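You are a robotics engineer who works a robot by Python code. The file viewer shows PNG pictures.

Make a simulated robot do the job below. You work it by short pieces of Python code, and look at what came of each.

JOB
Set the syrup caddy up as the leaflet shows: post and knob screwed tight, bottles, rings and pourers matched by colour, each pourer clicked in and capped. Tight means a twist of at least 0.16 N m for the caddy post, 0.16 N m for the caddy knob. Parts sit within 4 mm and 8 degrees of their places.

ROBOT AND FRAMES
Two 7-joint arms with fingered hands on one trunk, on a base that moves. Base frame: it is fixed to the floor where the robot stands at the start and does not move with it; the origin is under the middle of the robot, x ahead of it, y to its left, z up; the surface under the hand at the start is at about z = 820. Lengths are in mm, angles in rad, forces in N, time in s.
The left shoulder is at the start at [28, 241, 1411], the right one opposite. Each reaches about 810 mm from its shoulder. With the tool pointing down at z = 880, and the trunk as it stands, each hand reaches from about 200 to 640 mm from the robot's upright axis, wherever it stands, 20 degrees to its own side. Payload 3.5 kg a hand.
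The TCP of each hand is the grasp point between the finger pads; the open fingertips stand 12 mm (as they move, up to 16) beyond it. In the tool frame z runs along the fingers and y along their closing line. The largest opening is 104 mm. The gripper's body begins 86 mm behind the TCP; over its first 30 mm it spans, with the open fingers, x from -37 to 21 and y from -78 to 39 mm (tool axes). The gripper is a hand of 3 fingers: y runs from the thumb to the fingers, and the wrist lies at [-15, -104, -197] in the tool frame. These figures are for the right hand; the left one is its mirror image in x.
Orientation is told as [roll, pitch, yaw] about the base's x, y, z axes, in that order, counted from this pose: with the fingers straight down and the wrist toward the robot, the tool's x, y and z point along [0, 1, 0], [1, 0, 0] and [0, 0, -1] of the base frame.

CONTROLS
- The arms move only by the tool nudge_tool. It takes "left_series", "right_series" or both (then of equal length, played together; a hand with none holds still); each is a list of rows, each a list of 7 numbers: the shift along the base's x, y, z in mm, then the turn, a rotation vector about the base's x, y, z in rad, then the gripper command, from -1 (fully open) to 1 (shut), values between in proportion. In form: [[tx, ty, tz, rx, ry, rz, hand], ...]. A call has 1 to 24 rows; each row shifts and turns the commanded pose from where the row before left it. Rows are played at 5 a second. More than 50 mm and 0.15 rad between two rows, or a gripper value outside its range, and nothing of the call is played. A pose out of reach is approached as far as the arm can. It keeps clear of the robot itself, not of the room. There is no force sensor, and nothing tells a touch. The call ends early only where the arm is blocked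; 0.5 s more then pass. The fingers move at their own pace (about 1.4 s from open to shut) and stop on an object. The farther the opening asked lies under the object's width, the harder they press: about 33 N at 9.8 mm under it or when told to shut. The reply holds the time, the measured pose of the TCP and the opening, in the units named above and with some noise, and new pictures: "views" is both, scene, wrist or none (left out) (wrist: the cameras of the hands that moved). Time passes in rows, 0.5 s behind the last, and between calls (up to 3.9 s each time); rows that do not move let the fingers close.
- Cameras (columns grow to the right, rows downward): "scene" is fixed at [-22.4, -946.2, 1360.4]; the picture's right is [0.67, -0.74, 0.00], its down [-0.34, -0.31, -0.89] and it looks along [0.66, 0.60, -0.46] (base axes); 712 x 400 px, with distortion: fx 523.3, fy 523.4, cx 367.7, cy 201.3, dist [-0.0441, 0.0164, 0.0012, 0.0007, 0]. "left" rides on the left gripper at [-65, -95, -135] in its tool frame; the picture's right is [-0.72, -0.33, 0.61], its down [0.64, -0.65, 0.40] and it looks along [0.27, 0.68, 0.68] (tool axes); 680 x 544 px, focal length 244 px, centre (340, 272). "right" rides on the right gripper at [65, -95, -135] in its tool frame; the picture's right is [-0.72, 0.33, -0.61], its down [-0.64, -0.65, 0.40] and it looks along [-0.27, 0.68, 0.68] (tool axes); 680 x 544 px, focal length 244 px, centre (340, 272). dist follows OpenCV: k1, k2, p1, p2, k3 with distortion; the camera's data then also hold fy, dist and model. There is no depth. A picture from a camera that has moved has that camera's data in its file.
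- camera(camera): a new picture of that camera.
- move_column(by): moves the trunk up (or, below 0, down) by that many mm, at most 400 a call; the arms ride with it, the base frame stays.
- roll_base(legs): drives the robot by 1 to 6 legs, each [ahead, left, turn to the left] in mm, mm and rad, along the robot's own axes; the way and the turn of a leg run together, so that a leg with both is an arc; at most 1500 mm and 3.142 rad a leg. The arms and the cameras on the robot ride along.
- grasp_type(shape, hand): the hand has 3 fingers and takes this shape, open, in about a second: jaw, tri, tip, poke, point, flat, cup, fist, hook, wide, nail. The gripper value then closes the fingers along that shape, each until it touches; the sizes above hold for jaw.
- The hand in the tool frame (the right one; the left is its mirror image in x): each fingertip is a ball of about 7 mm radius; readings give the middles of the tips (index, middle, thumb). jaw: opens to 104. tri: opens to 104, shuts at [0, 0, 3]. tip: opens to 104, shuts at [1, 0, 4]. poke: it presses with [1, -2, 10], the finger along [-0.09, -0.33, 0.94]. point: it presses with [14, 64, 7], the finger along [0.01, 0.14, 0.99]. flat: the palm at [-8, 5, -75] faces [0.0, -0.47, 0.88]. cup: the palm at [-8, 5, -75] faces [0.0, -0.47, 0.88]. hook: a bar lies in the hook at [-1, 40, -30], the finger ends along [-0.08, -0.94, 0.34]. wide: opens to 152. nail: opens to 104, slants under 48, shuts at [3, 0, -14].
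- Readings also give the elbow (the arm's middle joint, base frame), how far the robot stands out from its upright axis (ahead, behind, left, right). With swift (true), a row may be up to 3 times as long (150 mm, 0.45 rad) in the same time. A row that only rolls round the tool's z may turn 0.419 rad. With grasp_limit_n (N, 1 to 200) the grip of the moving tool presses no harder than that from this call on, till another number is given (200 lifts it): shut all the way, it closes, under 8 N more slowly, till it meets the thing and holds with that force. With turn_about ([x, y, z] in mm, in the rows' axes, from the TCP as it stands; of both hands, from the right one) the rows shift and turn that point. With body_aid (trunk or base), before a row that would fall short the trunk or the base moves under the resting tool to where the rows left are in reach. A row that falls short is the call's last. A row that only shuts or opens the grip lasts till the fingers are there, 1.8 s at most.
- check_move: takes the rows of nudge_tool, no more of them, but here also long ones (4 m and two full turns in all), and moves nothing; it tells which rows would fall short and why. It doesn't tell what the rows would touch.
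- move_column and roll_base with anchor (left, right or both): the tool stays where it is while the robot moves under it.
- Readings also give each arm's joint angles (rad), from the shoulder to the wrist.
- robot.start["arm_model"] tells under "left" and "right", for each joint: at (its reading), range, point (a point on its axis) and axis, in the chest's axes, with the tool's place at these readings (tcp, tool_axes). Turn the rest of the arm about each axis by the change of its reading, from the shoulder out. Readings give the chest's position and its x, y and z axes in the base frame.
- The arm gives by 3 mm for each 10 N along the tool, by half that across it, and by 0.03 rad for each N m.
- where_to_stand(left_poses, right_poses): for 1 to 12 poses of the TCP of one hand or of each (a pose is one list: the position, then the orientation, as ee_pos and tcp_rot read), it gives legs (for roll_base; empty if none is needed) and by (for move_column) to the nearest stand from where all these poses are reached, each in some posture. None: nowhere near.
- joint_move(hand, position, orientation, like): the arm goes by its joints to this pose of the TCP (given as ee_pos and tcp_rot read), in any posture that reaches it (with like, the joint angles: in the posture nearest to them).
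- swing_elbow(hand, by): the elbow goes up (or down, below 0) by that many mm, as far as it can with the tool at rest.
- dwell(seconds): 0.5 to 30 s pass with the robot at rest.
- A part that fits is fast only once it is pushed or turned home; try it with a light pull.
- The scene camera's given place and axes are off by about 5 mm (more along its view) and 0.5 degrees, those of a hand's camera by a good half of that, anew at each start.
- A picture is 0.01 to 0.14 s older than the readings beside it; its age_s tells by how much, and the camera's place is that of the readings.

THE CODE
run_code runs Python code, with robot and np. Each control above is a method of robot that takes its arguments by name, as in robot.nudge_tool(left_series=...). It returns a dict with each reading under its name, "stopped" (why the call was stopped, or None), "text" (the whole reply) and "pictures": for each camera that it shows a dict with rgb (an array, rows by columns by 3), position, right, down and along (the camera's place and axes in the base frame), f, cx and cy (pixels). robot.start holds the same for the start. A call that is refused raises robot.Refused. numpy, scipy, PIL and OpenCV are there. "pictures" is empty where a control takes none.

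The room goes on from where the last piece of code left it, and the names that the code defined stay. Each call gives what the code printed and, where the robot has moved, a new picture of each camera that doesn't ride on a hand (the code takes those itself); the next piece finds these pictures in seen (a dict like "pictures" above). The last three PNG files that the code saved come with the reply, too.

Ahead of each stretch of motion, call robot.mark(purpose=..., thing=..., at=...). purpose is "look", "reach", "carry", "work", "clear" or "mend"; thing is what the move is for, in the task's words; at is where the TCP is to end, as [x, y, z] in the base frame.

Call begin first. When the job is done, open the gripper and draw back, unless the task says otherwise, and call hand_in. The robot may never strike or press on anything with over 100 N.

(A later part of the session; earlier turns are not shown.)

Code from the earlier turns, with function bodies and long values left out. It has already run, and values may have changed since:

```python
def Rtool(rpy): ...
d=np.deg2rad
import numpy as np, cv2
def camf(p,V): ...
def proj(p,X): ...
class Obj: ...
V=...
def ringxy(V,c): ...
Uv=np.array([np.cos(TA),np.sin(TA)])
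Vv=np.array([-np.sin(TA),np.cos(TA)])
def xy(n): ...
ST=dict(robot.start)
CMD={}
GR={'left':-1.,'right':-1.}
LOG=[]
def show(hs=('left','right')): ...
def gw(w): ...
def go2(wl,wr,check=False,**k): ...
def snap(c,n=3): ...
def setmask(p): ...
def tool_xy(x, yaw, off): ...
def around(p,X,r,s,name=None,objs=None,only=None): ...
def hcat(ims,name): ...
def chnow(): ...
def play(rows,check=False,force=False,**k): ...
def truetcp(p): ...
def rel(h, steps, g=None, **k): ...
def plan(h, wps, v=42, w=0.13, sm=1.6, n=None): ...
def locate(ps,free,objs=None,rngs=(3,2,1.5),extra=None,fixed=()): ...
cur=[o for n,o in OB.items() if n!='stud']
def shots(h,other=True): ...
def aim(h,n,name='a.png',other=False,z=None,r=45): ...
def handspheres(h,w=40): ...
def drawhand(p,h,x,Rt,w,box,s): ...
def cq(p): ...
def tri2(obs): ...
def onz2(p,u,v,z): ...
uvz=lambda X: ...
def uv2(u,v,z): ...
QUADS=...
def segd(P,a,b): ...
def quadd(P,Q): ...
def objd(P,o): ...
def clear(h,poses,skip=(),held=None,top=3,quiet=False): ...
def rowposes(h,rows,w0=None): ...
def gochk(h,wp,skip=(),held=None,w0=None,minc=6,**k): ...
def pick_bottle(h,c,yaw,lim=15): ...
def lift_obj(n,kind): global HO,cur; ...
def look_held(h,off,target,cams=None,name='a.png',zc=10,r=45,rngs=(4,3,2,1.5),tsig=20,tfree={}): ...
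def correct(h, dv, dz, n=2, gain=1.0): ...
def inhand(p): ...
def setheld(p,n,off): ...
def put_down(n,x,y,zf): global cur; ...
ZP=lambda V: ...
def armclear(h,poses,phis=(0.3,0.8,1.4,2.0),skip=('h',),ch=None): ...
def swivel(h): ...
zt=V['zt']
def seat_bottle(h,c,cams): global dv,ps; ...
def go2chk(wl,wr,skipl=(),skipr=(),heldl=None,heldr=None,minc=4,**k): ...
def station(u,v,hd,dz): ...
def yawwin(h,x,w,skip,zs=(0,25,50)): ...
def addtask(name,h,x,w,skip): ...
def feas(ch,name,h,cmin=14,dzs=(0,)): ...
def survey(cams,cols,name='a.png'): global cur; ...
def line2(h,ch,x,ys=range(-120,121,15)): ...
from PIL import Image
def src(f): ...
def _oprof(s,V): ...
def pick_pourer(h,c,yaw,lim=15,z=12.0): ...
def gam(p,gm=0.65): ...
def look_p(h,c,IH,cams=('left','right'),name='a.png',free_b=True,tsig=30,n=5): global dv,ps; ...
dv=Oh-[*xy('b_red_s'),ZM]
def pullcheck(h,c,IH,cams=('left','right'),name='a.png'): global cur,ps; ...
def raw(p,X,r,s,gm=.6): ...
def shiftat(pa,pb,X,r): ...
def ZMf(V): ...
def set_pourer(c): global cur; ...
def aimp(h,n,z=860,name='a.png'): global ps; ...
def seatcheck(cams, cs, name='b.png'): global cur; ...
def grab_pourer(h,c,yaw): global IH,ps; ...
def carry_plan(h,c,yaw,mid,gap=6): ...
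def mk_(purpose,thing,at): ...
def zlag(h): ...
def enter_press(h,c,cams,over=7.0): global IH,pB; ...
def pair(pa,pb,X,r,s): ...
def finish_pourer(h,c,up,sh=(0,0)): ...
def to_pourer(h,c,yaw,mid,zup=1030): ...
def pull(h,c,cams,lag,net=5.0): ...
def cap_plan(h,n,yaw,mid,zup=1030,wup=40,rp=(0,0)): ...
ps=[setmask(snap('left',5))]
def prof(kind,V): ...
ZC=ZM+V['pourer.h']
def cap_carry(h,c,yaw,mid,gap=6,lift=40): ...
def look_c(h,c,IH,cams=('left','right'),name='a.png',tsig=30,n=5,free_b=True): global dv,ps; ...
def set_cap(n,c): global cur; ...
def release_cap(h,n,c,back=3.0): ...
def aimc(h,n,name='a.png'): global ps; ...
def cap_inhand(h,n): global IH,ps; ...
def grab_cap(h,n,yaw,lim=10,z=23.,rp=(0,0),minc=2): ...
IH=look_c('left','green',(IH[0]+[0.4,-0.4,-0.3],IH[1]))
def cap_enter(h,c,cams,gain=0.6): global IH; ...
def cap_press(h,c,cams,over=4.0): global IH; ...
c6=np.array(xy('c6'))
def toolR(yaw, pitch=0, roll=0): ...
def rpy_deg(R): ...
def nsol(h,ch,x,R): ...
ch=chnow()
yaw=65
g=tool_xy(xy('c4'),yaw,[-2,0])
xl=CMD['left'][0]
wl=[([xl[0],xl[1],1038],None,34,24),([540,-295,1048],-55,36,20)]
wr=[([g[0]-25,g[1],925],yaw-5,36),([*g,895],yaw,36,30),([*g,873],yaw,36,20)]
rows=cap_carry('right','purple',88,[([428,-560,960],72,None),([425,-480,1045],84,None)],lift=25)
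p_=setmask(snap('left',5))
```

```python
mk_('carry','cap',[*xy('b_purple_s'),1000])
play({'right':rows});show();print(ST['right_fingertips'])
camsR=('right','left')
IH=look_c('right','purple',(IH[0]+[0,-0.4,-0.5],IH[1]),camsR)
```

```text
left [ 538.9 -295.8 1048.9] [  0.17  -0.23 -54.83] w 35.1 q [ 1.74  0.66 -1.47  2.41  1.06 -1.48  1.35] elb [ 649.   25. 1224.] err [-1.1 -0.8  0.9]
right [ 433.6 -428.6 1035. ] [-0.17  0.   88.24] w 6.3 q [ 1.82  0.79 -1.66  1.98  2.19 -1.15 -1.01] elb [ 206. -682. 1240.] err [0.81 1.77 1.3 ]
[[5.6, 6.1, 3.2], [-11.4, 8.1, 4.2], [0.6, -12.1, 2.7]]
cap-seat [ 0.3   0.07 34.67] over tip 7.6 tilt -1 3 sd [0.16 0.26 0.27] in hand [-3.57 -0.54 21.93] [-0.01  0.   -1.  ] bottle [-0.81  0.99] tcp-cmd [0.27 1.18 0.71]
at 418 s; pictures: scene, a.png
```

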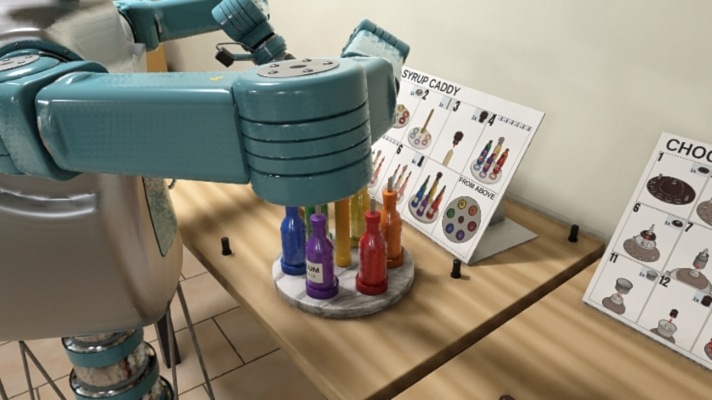

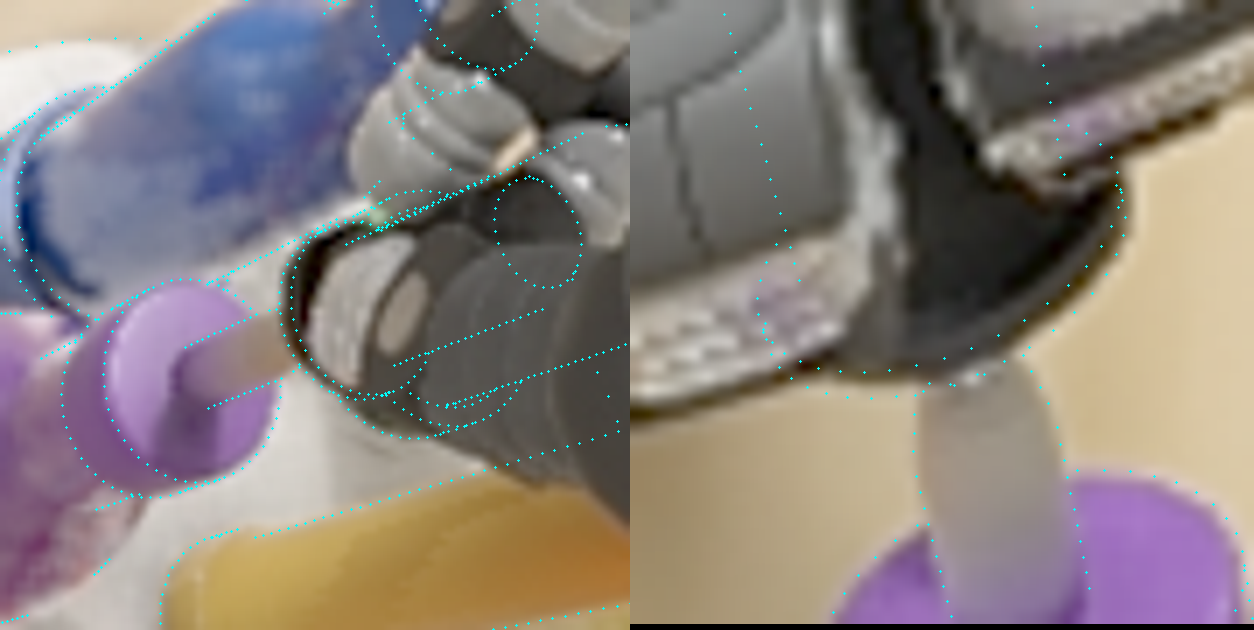

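```python
if cap_enter('right','purple',camsR):
    lag=cap_press('right','purple',camsR,3.0)
show()
```

```text
cap-seat [ 0.44 -1.31 21.04] over tip -6.0 tilt -4 16 sd [0.17 0.25 0.27] in hand [-3.5  -0.69 21.73] [-0.02  0.01 -1.  ] bottle [-0.84  0.85] tcp-cmd [ 0.8  -0.11  0.07]
cap-seat [-1.37  1.75 -1.11] over tip -28.1 tilt -12 37 sd [0.26 0.32 0.33] in hand [-3.13 -0.56 21.41] [-0.04  0.01 -1.  ] bottle [-0.27  0.14] tcp-cmd [0.14 1.29 2.43]
lag 2.3587706329250295
left [ 538.7 -295.6 1048.8] [  0.17  -0.23 -54.72] w 35.1 q [ 1.74  0.66 -1.47  2.41  1.06 -1.48  1.35] elb [ 649.   25. 1224.] err [-1.3 -0.6  0.8]
right [ 432.4 -427.6  999.6] [-0.29 -0.11 88.06] w 4.7 q [ 1.74  0.79 -1.69  1.99  2.12 -1.1  -1.03] elb [ 209. -684. 1219.] err [0.22 2.06 3.92]
at 422 s; pictures: scene, a.png, b.png
```

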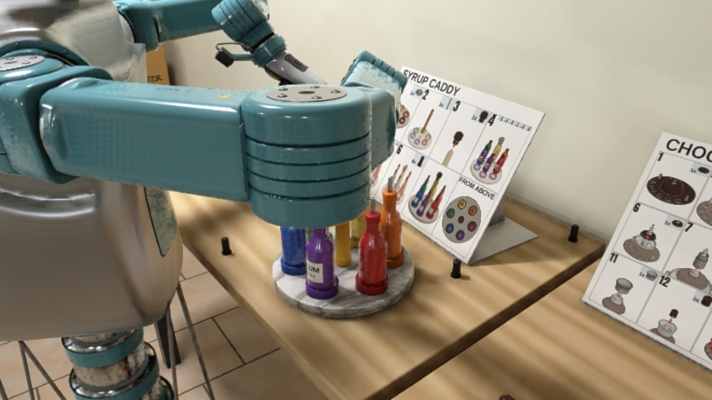

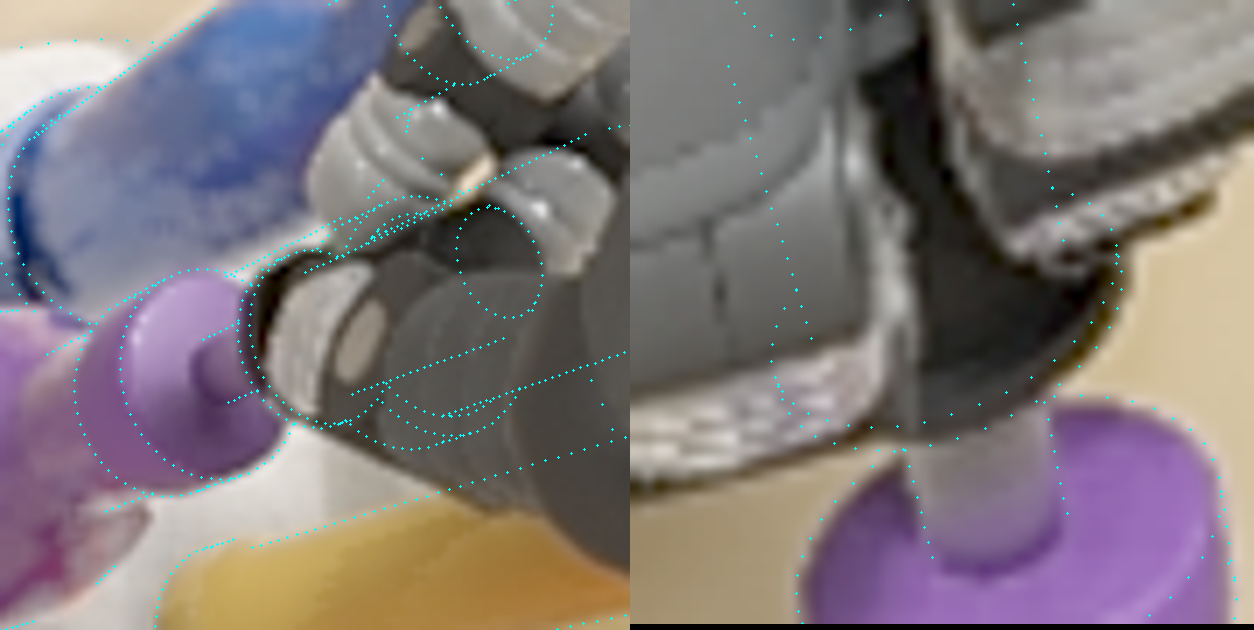

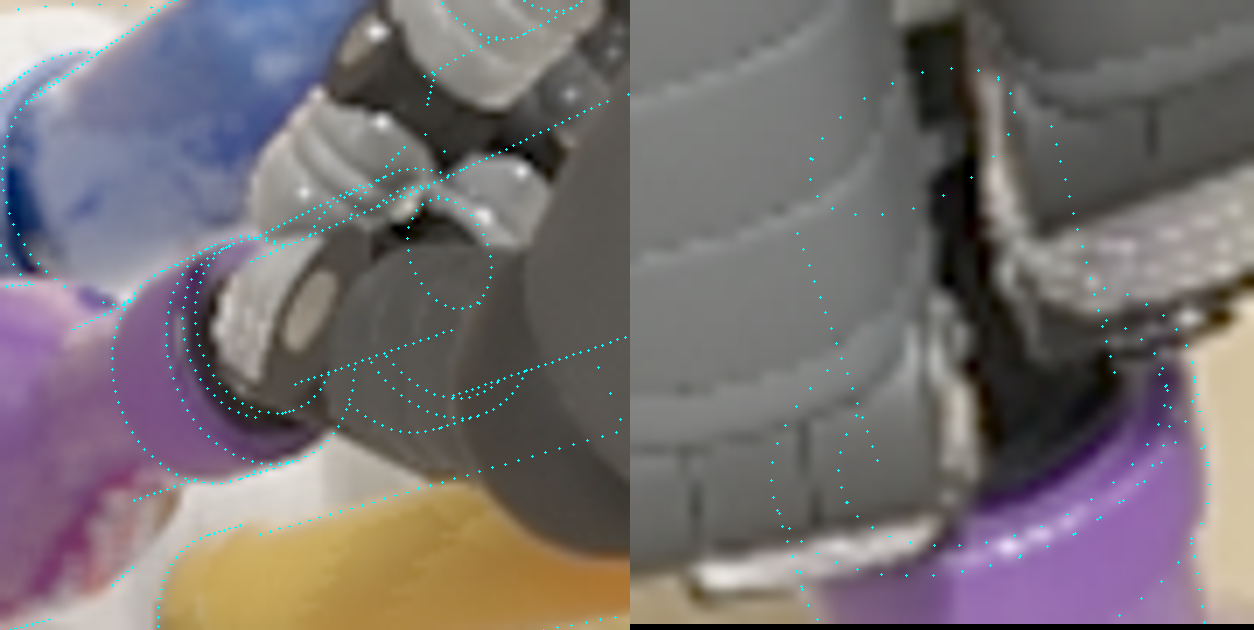

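```python
def release_cap(h,n,c,back=2.5):
    x0=CMD[h][0];mk_('clear','cap',x0+[0,0,45])
    play({h:[[0,0,back,0,0,0,GR[h]],[0,0,0,0,0,0,gw(32)]]});set_cap(n,c)
release_cap('right','c4','purple');show()
rows,g=cap_plan('right','c5',45,[([480,-530,1042],70,36),([600,-572,975],50,36)],zup=1042,wup=34)
```

```text
left [ 538.9 -295.8 1048.9] [  0.17  -0.23 -54.72] w 35.1 q [ 1.74  0.66 -1.47  2.41  1.06 -1.48  1.35] elb [ 649.   25. 1224.] err [-1.1 -0.8  0.9]
right [ 432.9 -427.8  999.5] [-0.23  0.   88.06] w 29.0 q [ 1.74  0.78 -1.68  1.98  2.12 -1.1  -1.03] elb [ 207. -681. 1218.] err [0.72 1.86 1.32]
clear: [('cs_purple', 16.1, [437.0, -439.0, 1034.0]), ('c5', 17.5, [641.0, -555.0, 873.0]), ('ps_purple', 22.2, [437.0, -439.0, 1034.0]), ('knob', 23.4, [449.0, -465.0, 1041.0]), ('ps_red', 23.5, [491.0, -528.0, 1034.0]), ('leaflet', 31.1, [641.0, -555.0, 873.0])]
13 {0.3: ('ps_red', 77), 0.8: ('ps_red', 99), 1.4: ('ps_red', 116), 2.0: ('ps_red', 123)} every row is in reach
right fingertips at the last pose, as now bent (base frame): [[654.0, -535.0, 870.0], [666.0, -547.0, 870.0], [624.0, -571.0, 871.0]]
clear: [('table', 13.6, [641.0, -555.0, 845.0]), ('leaflet', 18.0, [641.0, -555.0, 845.0]), ('leafbase', 18.2, [641.0, -555.0, 845.0])]
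at 423 s; pictures: scene
```

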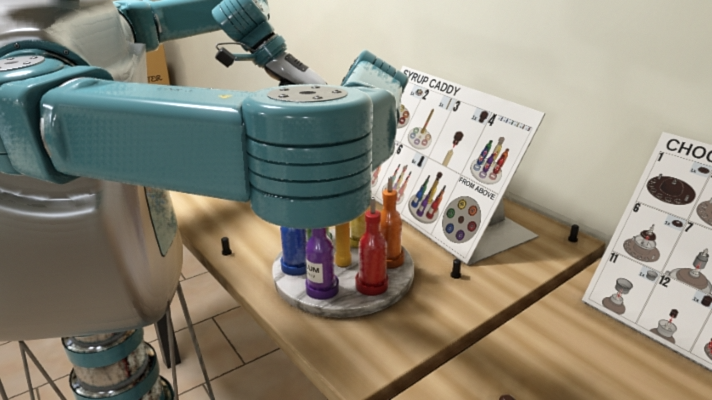

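```python
mk_('reach','cap',[*g,844]);play({'right':rows});show();aimc('right','c5')
R5c=ps[0];Image.fromarray(cv2.resize(gam(R5c,.8)['rgb'],None,fx=1.6,fy=1.6,interpolation=cv2.INTER_CUBIC)).save('b.png')
```

```text
left [ 538.8 -295.9 1048.9] [  0.17  -0.23 -54.83] w 35.1 q [ 1.74  0.66 -1.46  2.41  1.07 -1.48  1.35] elb [ 654.   24. 1226.] err [-1.2 -0.9  0.9]
right [ 642.6 -556.2  873.3] [ 0.06  0.11 45.15] w 33.3 q [ 1.49  0.35 -1.7   0.87  2.12 -0.9  -1.06] elb [ 312. -610. 1146.] err [ 1.43 -1.28  0.3 ]
c5 [ 642.72 -557.02] tcp [ 641.93 -555.42  872.93] vs reading [-0.67  0.78 -0.37]
at 426 s; pictures: scene, a.png, b.png
```

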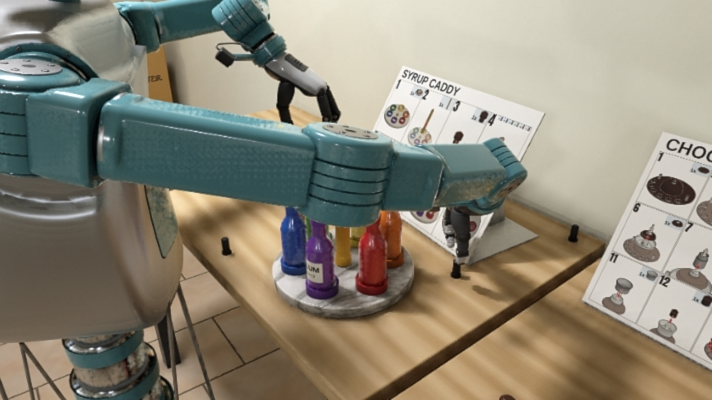

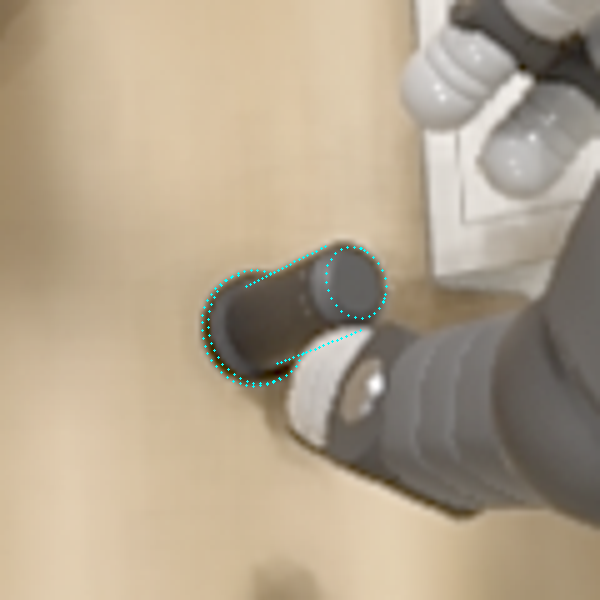

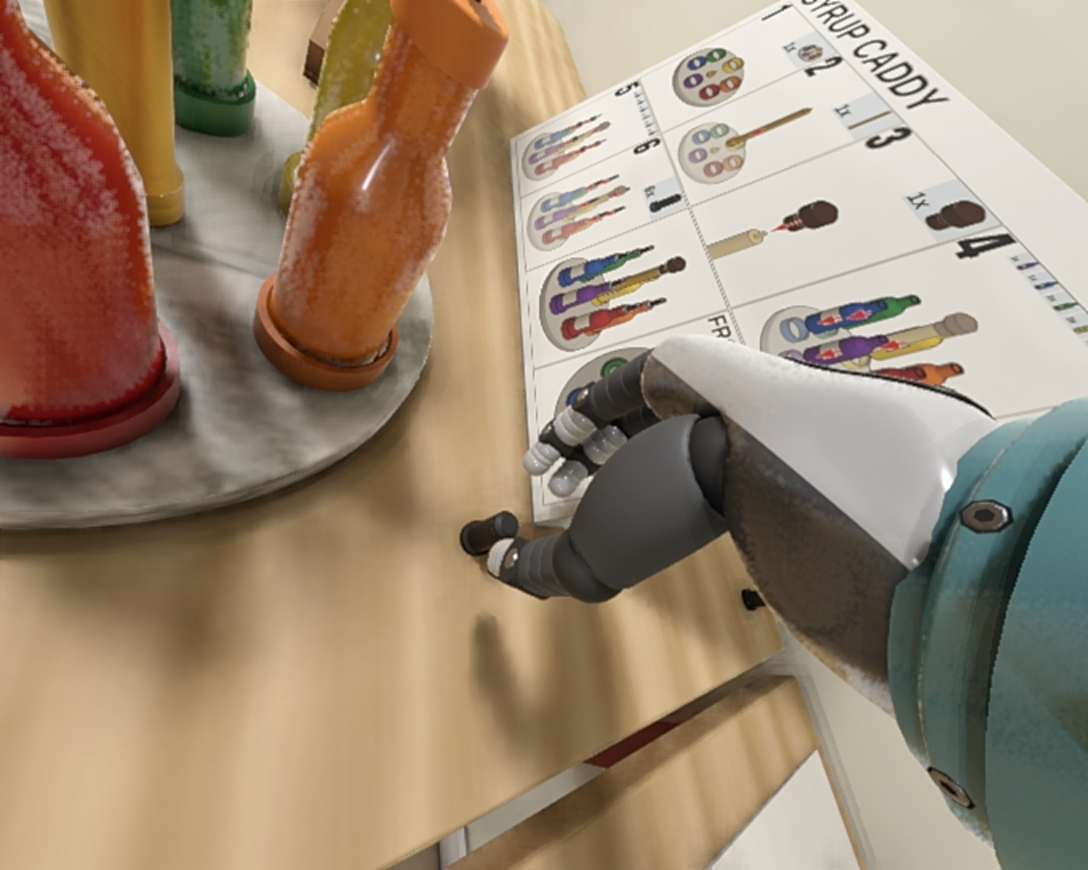

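```python
grab_cap('right','c5',45)
rows=cap_carry('right','red',25,[([612,-562,965],42,None),([545,-528,1046],30,None)],lift=25)
```

```text
clear: [('table', 12.5, [641.0, -556.0, 844.0]), ('leaflet', 18.4, [641.0, -556.0, 844.0]), ('leafbase', 18.4, [641.0, -556.0, 844.0])]
left [ 538.9 -295.8 1048.8] [  0.17  -0.23 -54.72] w 35.1 q [ 1.74  0.66 -1.47  2.41  1.06 -1.48  1.35] elb [ 653.   27. 1226.] err [-1.1 -0.8  0.8]
right [ 640.6 -556.8  844.9] [ 0.06  0.23 45.26] w 6.1 q [ 1.44  0.32 -1.7   0.79  2.15 -0.88 -1.14] elb [ 313. -599. 1134.] err [-0.21 -0.98  1.04]
[[5.6, 8.4, 3.9], [-11.0, 7.9, 4.1], [0.1, -10.8, 2.7]]
in tool [-2.88  1.61 23.49] [ 0.01  0.01 -1.  ] [-0.25  0.25  0.49]
12 rows
clear: [('table', 20.0, [639.0, -556.0, 868.0]), ('ps_red', 22.6, [515.0, -500.0, 1047.0]), ('leaflet', 35.7, [639.0, -556.0, 868.0]), ('leafbase', 40.4, [639.0, -556.0, 868.0]), ('knob', 51.9, [515.0, -500.0, 1047.0]), ('b_red_s', 55.0, [515.0, -500.0, 1047.0])]
clear: [('knob', 29.7, [497.0, -482.0, 1034.0]), ('b_red_s', 41.0, [497.0, -482.0, 1034.0]), ('post', 45.4, [497.0, -482.0, 1034.0])]
every row is in reach
right fingertips at the last pose, as now bent (base frame): [[502.0, -473.0, 1030.0], [509.0, -489.0, 1030.0], [487.0, -487.0, 1031.0]]
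{0.3: ('ps_red', 69), 0.8: ('ps_red', 88), 1.4: ('ps_red', 103), 2.0: ('ps_red', 110)}
at 429 s; pictures: scene, a.png
```

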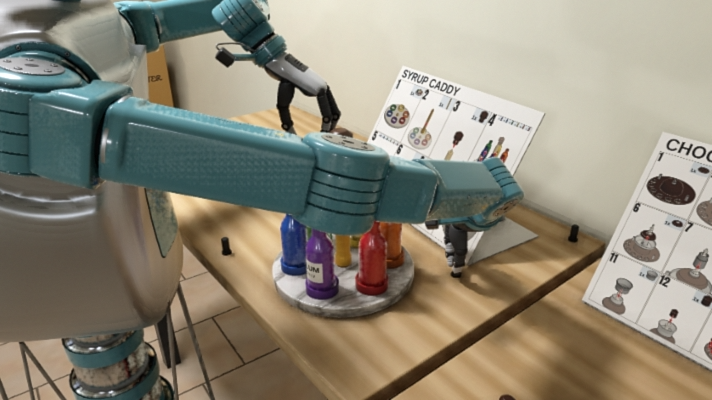

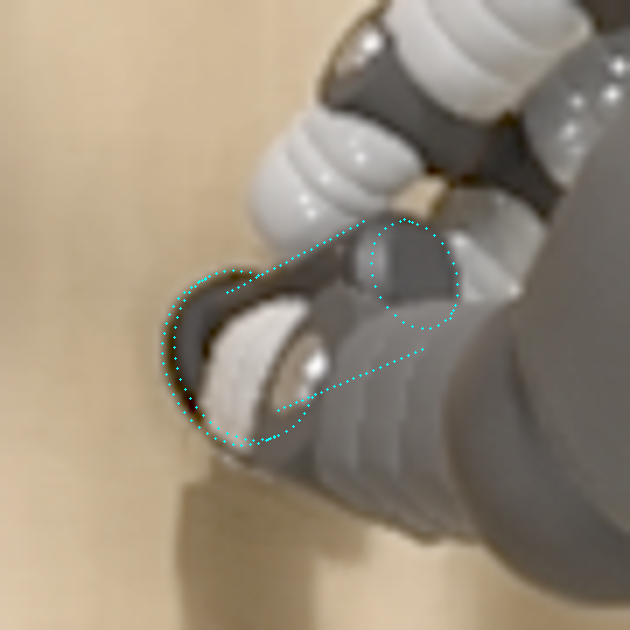

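```python
mk_('carry','cap',[*xy('b_red_s'),1000])
play({'right':rows});show();print(ST['right_fingertips'])
IH=look_c('right','red',(IH[0]+[0,-0.6,-0.7],IH[1]),camsR)
```

```text
left [ 538.9 -295.7 1048.8] [  0.17  -0.23 -54.72] w 35.1 q [ 1.73  0.66 -1.47  2.41  1.05 -1.48  1.35] elb [ 651.   24. 1225.] err [-1.1 -0.7  0.8]
right [ 497.  -484.7 1035.5] [ 0.17 -0.11 25.27] w 5.3 q [ 2.12  0.85 -2.    2.1   1.58 -0.71  0.29] elb [ 171. -683. 1290.] err [ 0.44 -2.5   1.15]
[[5.6, 8.4, 3.9], [-11.0, 7.9, 4.1], [0.1, -10.8, 2.7]]
cap-seat [-2.81 -1.01 35.72] over tip 8.7 tilt -9 32 sd [0.22 0.2  0.33] in hand [-2.46  0.4  21.81] [-0.    0.04 -1.  ] bottle [0.89 0.11] tcp-cmd [ 0.03 -0.47  1.02]
at 431 s; pictures: scene, a.png
```

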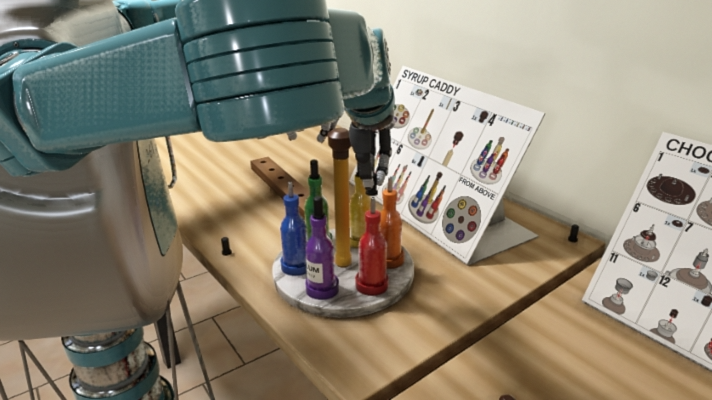

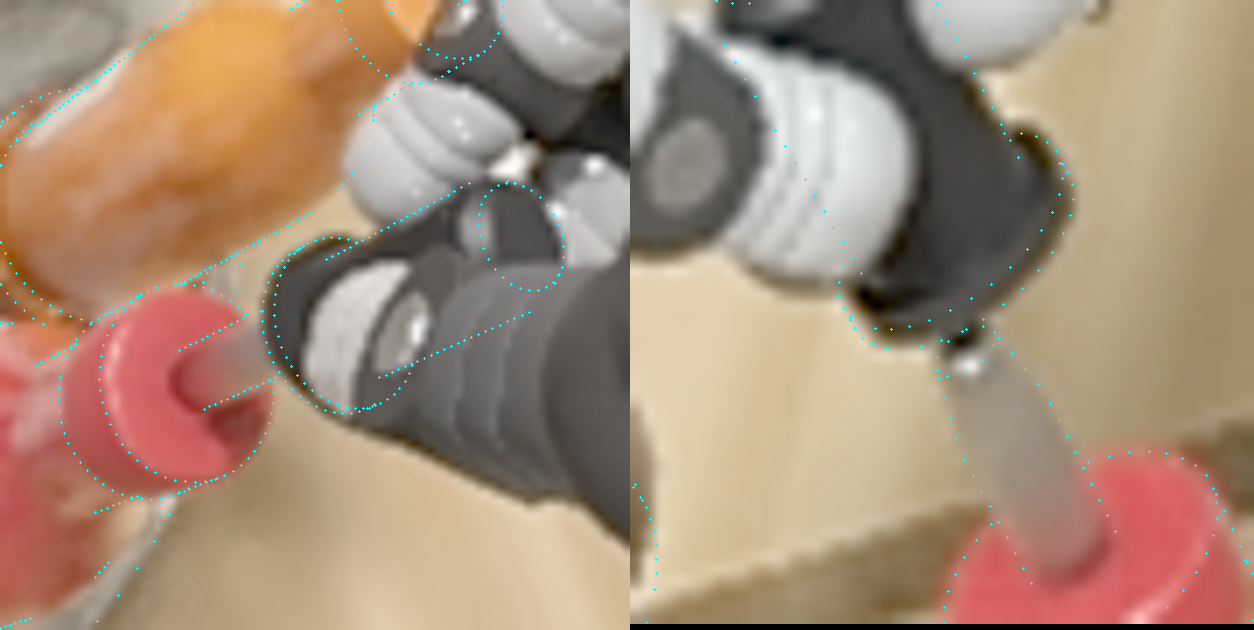

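```python
def cap_press(h,c,cams,over=3.0):
    global IH
    c0=truetcp(ps[0])[0][2]-CMD[h][0][2];tot=dv[2]+over+0.5;mk_('work','cap',[*xy('b_%s_s'%c),999])
    rel(h,[(-dv[0]*a,-dv[1]*a,-tot*f) for a,f in((.2,.16),(.2,.2),(0,.2),(0,.18),(0,.15),(0,.11))])
    IH=look_c(h,c,(IH[0]-[0,0,0.5],IH[1]),cams,name='b.png');lag=truetcp(ps[0])[0][2]-CMD[h][0][2]-c0;print('lag',lag);return lag
if cap_enter('right','red',camsR):
    lag=cap_press('right','red',camsR,3.0)
show()
```

```text
cap-seat [-0.7  -0.12 20.87] over tip -6.2 tilt -17 32 sd [0.22 0.2  0.34] in hand [-2.34  0.3  21.51] [-0.    0.05 -1.  ] bottle [0.89 0.13] tcp-cmd [-0.38 -0.51  0.09]
cap-seat [ 0.37 -0.08 -0.37] over tip -27.4 tilt -36 22 sd [0.24 0.24 0.43] in hand [-2.9   0.39 21.13] [ 0.02  0.06 -1.  ] bottle [1.16 0.37] tcp-cmd [0.09 0.13 2.82]
lag 2.72829536298309
left [ 538.4 -295.6 1048.8] [  0.17  -0.23 -54.72] w 35.1 q [ 1.72  0.66 -1.48  2.41  1.04 -1.47  1.35] elb [ 649.   27. 1227.] err [-1.6 -0.6  0.8]
right [ 500.5 -482.4  998.7] [-0.29 -1.43 25.1 ] w 7.3 q [ 2.02  0.84 -2.05  2.11  1.39 -0.62  0.39] elb [ 180. -683. 1273.] err [ 1.27 -1.14  2.96]
at 434 s; pictures: scene, a.png, b.png
```

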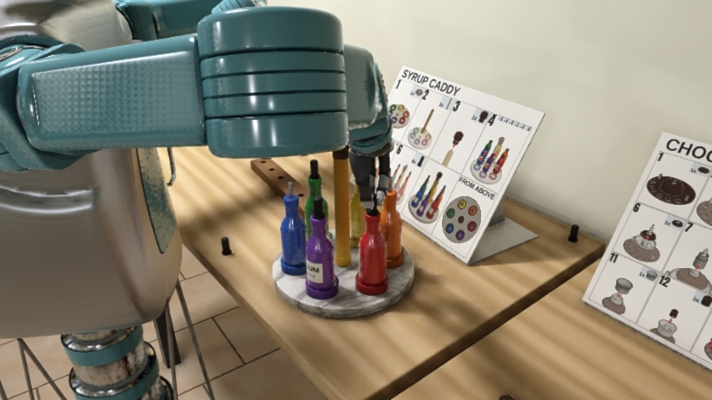

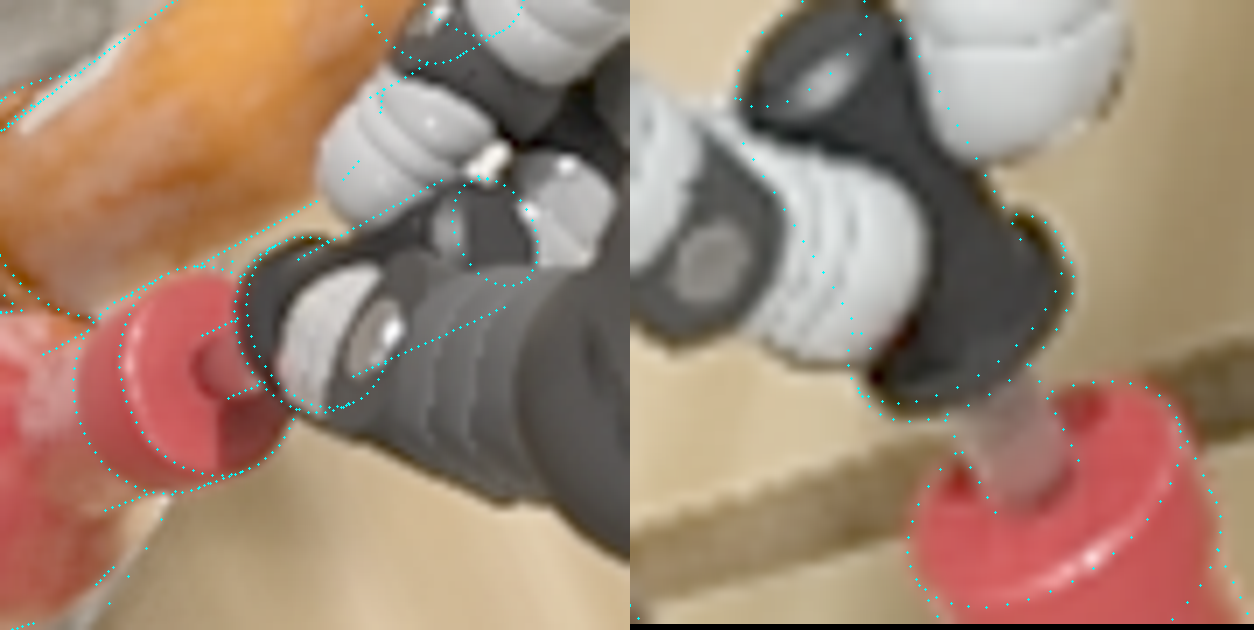

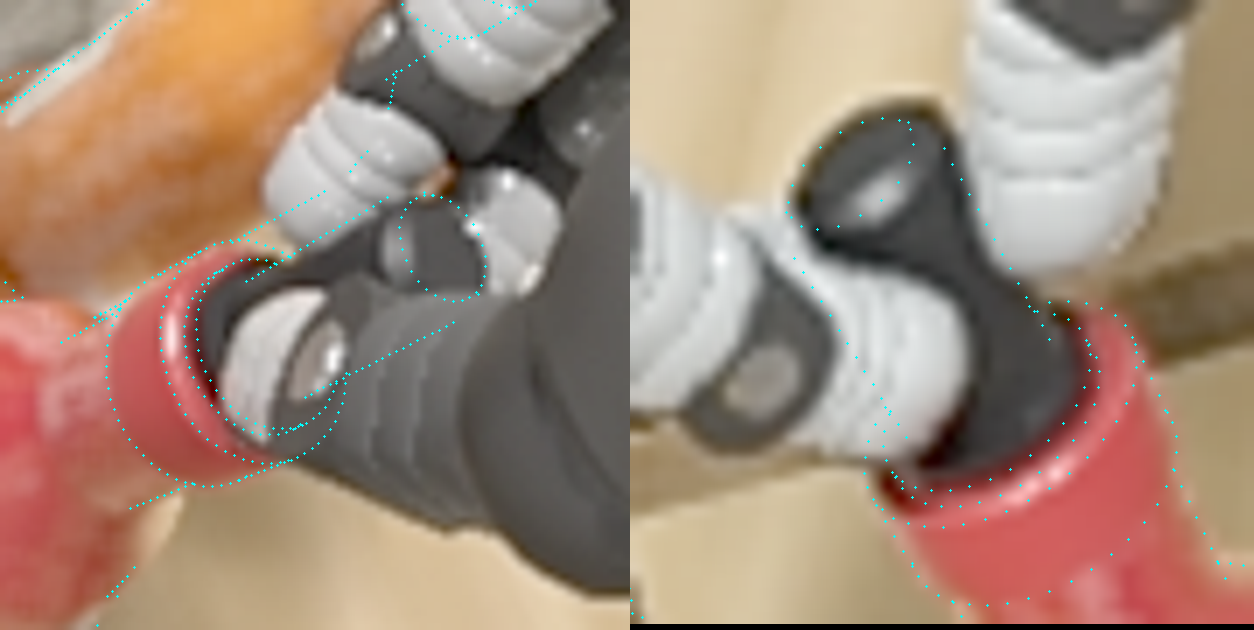

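```python
release_cap('right','c5','red');show()
stands=[(195,-290,10),(200,-290,12),(200,-280,15),(190,-300,14),(190,-260,16)]
for pr in((7,-15),(5,-12)):
  R6=toolR(28,*pr);X6=np.r_[c6,zt+19.3]-R6@[-2.2,.5,3.7]
  print(pr,'c6 D',[round(nsol('right',station(*s,-198),X6,R6)[1]) for s in stands],clear('right',[(X6,R6,30),(X6+[0,0,28],R6,34)],skip=('c6','table'),quiet=True)[:3])
  for c in('orange',):
    for y in range(0,121,15):
        Rt=toolR(y,*pr);xs=[np.r_[xy('b_%s_s'%c),z]-Rt@[-2.2,.5,3.7] for z in(ZC+17,ZC+55)]
        res=clear('right',[(x,Rt,32) for x in xs],skip=('ps_'+c,),quiet=True)
        print('  ',c,y,res[0][0],res[0][1][0],[tuple(int(a) for a in nsol('right',station(*s,-198),xs[1],Rt)) for s in stands])
for s in stands:
    ch=station(*s,-198);print(s,'L c1',line2('left',ch,[*xy('c1'),845]),'blue',line2('left',ch,[*ringxy(V,'blue'),1035]))
```

```text
left [ 538.9 -295.8 1048.9] [  0.17  -0.23 -54.72] w 35.1 q [ 1.72  0.66 -1.48  2.41  1.04 -1.47  1.35] elb [ 650.   26. 1228.] err [-1.1 -0.8  0.9]
right [ 498.7 -482.   998. ] [-0.23 -1.2  24.92] w 32.4 q [ 2.02  0.84 -2.05  2.11  1.39 -0.63  0.39] elb [ 183. -686. 1273.] err [-0.53 -0.74 -0.24]
(7, -15) c6 D [575, 565, 557, 567, 568] [('wall', (20.8, [899.0, -660.0, 871.0], [-12.0, 40.0, -45.0])), ('choc', (30.6, [899.0, -660.0, 843.0], [-29.0, -104.0, -197.0])), ('leaflet', (32.1, [899.0, -660.0, 871.0], [65.0, -95.0, -135.0]))]
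   orange 0 knob -2.8 [(0, 234), (0, 222), (0, 202), (0, 227), (0, 194)]
   orange 15 knob 3.5 [(0, 214), (0, 201), (0, 182), (0, 206), (0, 178)]
   orange 30 knob 9.7 [(0, 206), (0, 193), (0, 176), (0, 197), (0, 176)]
   orange 45 knob 13.7 [(0, 213), (0, 200), (0, 186), (0, 204), (0, 190)]
   orange 60 knob 10.7 [(0, 233), (0, 220), (0, 208), (0, 223), (0, 215)]
   orange 75 knob 9.6 [(0, 261), (0, 249), (0, 239), (0, 252), (0, 247)]
   orange 90 knob 13.5 [(18, 295), (16, 283), (13, 273), (16, 286), (13, 282)]
   orange 105 knob 11.2 [(19, 330), (17, 317), (13, 307), (17, 320), (13, 316)]
   orange 120 knob 13.6 [(19, 363), (18, 351), (16, 341), (19, 354), (15, 349)]
(5, -12) c6 D [0, 573, 566, 575, 576] [('wall', (17.5, [900.0, -660.0, 871.0], [-12.0, 40.0, -45.0])), ('choc', (23.7, [900.0, -660.0, 843.0], [-29.0, -104.0, -197.0])), ('leaflet', (32.8, [900.0, -660.0, 871.0], [65.0, -95.0, -135.0]))]
   orange 0 knob 3.9 [(0, 236), (0, 223), (0, 204), (0, 229), (0, 197)]
   orange 15 knob 9.6 [(0, 219), (0, 206), (0, 188), (0, 211), (0, 185)]
   orange 30 knob 15.6 [(0, 215), (0, 202), (0, 186), (0, 206), (0, 186)]
   orange 45 knob 19.2 [(0, 224), (0, 211), (0, 197), (0, 215), (0, 201)]
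   orange 60 knob 15.5 [(0, 244), (0, 231), (0, 219), (0, 234), (0, 226)]
   orange 75 knob 12.4 [(18, 271), (0, 259), (0, 248), (0, 262), (0, 256)]
   orange 90 knob 13.8 [(18, 303), (17, 290), (13, 280), (17, 294), (13, 289)]
   orange 105 knob 11.5 [(19, 335), (18, 323), (16, 313), (18, 326), (13, 321)]
   orange 120 knob 12.2 [(19, 367), (18, 354), (16, 343), (18, 358), (14, 351)]
(195, -290, 10) L c1 #####..._.....### blue #####..._........
(200, -290, 12) L c1 #####..._.....### blue #####..._........
(200, -280, 15) L c1 #####..._.....### blue #####..._........
(190, -300, 14) L c1 ######.._.....### blue ######.._........
(190, -260, 16) L c1 ######.._.....+## blue #####..._........
at 436 s; pictures: scene
```

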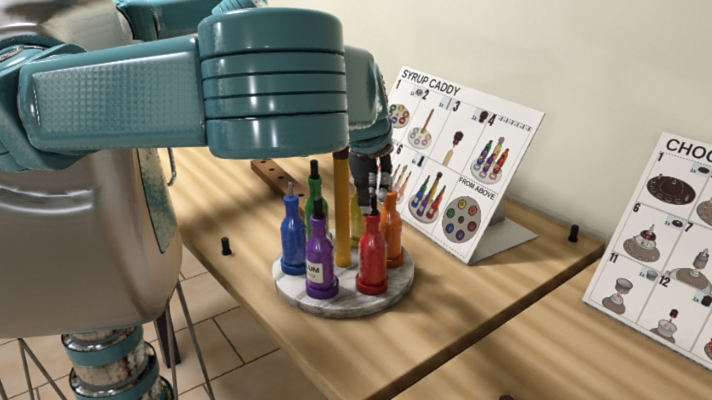

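```python
PR=(6,-13);Y6=28;R6=toolR(Y6,*PR);E6=list(rpy_deg(R6));X6=np.r_[c6,zt+19.3]-R6@[-2.2,.5,3.7];print(E6,X6)
# lateral room along the way in, in table axes
for z in(930,900,873):
    print('z',z)
    for u in range(760,1000,40):
        o=[]
        for v in range(-560,-489,10):
            x=np.r_[u*Uv+v*Vv,z];res=clear('right',[(x,R6,34)],skip=('c6','table','wall'),quiet=True);o.append('%3d%s'%(res[0][1][0],res[0][0][0]))
        print('  u',u,' '.join(o))
print('target u,v',X6[:2]@Uv,X6[:2]@Vv)
```

```text
[np.float64(-13.069155913920273), np.float64(-5.8456774416764254), np.float64(29.35440945626648)] [ 899.53 -659.69  843.2 ]
z 930
  u 760  80l  72l  65l  59l  51l  44l  37l  32l
  u 800  61l  52l  43l  34l  26l  19l  14l   7l
  u 840  56l  46l  36l  26l  16l   6l  -2l  -6l
  u 880  53l  43l  33l  23l  14l   4l  -3l -11l
  u 920  54c  54l  46l  38l  30l  22l  13l   6l
  u 960  36c  43c  46w  46w  46w  40l  32l  22l
z 900
  u 760  72l  64l  56l  49l  42l  36l  28l  20l
  u 800  59l  50l  40l  30l  20l  11l   2l  -2l
  u 840  56l  46l  36l  26l  16l   6l  -2l  -6l
  u 880  57l  48l  39l  30l  21l  12l   5l  -3l
  u 920  52c  58c  56l  48l  39l  31l  23l  15l
  u 960  26c  34c  43c  46w  45l  37l  30l  24l
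z 873
  u 760  67l  58l  49l  41l  33l  26l  21l  13l
  u 800  60l  50l  40l  30l  20l  10l   1l  -4l
  u 840  56l  46l  36l  26l  16l   7l  -2l  -8l
  u 880  56c  55l  46l  37l  30l  21l  13l   5l
  u 920  41c  48c  55c  56l  48l  40l  31l  24l
  u 960  19c  28c  37c  46w  39l  30l  22l  14l
target u,v 987.1551139719594 -519.4843207612759
at 436 s; pictures: none, as the robot has not moved
```

```python
def UV(u,v,z): return np.r_[u*Uv+v*Vv,z]
x0=CMD['right'][0];A_=UV(760,-553,950)
wp=[([x0[0],x0[1],1042],None,34,26),([570,-575,1035],[-5,-2,28],34),(A_,E6,34)]
rows=plan('right',wp);P_=rowposes('right',rows);clear('right',P_[3:],top=6);print(armclear('right',P_[::2]),play({'right':rows},True))
mk_('reach','cap',X6);play({'right':rows});show()
pl=setmask(snap('left',5));locate([pl],{});hcat([around(gam(pl),xy('cad')+[950],170,3)],'b.png')
RA=setmask(snap('right',5));Image.fromarray(cv2.resize(gam(RA,.8)['rgb'],None,fx=1.6,fy=1.6,interpolation=cv2.INTER_CUBIC)).save('a.png')
```

```text
clear: [('cs_red', 15.8, [500.0, -482.0, 1028.0]), ('ps_red', 21.4, [500.0, -482.0, 1028.0]), ('knob', 28.6, [500.0, -482.0, 1028.0]), ('post', 41.1, [500.0, -482.0, 1028.0]), ('ps_orange', 50.2, [500.0, -482.0, 1028.0]), ('b_red_s', 51.6, [500.0, -482.0, 1028.0])]
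{0.3: ('cs_purple', 121), 0.8: ('knob', 142), 1.4: ('knob', 142), 2.0: ('knob', 142)} every row is in reach
right fingertips at the last pose, as now bent (base frame): [[688.0, -644.0, 947.0], [696.0, -658.0, 952.0], [650.0, -672.0, 945.0]]
left [ 538.8 -295.8 1048.9] [  0.17  -0.34 -54.83] w 35.1 q [ 1.74  0.66 -1.46  2.41  1.07 -1.49  1.35] elb [ 653.   21. 1223.] err [-1.2 -0.8  0.9]
right [ 669.4 -662.7  950.5] [-13.12  -5.67  29.34] w 34.1 q [ 1.62  0.53 -1.71  0.99  1.98 -0.67 -0.86] elb [ 275. -648. 1184.] err [-0.51 -3.44  0.5 ]
at 438 s; pictures: scene, b.png, a.png
```

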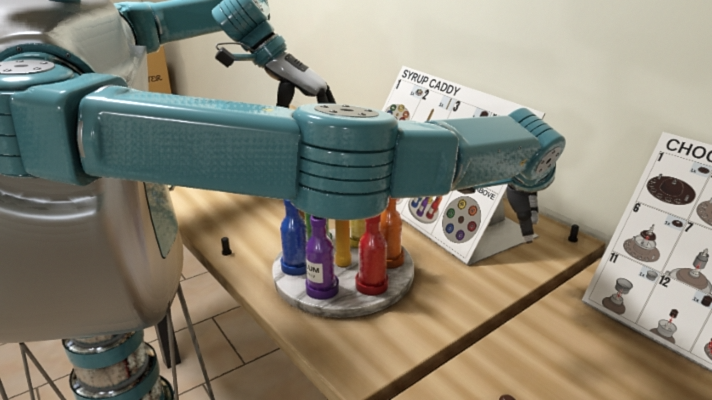

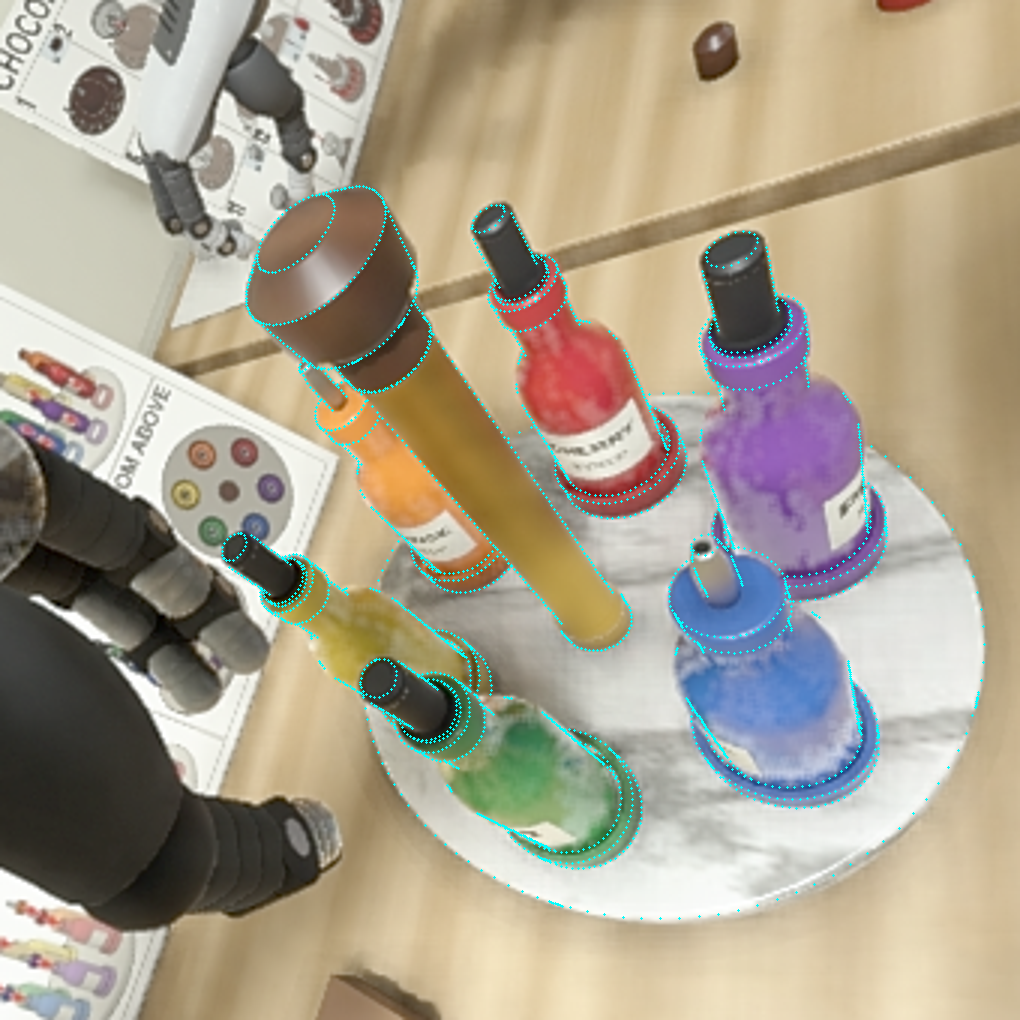

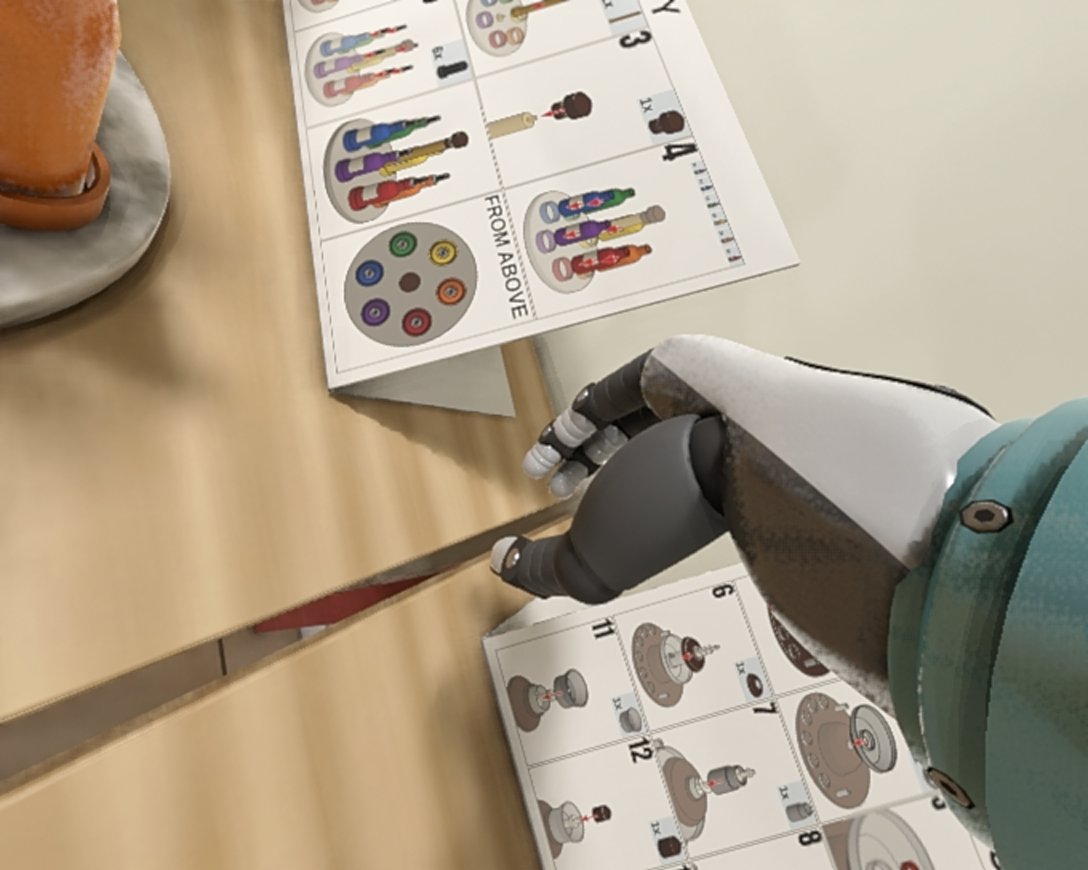

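```python
locate([RA],{})
def drawq(p,s=1.6):
    im=cv2.resize(gam(p,.8)['rgb'],None,fx=s,fy=s,interpolation=cv2.INTER_CUBIC);q=camf(p,V)
    for n,Q in QUADS.items():
        for i in range(4):
            for t in np.linspace(0,1,40):
                X=Q[i]*(1-t)+Q[(i+1)%4]*t
                if (X-q['position'])@q['along']>20:
                    u,v=(proj(q,X)[0]+0.5)*s
                    if abs(u)<5000 and abs(v)<5000: cv2.circle(im,(int(u),int(v)),1,(255,0,0),-1)
    for X in(np.r_[c6,zt],np.r_[c6,zt+32]):
        u,v=(proj(q,X)[0]+0.5)*s;cv2.circle(im,(int(u),int(v)),3,(0,255,0),1)
    return im
Image.fromarray(drawq(RA)).save('a.png');Image.fromarray(drawq(snap('scene',3),2)).save('b.png')
```

```text
at 438 s; pictures: a.png, b.png
```

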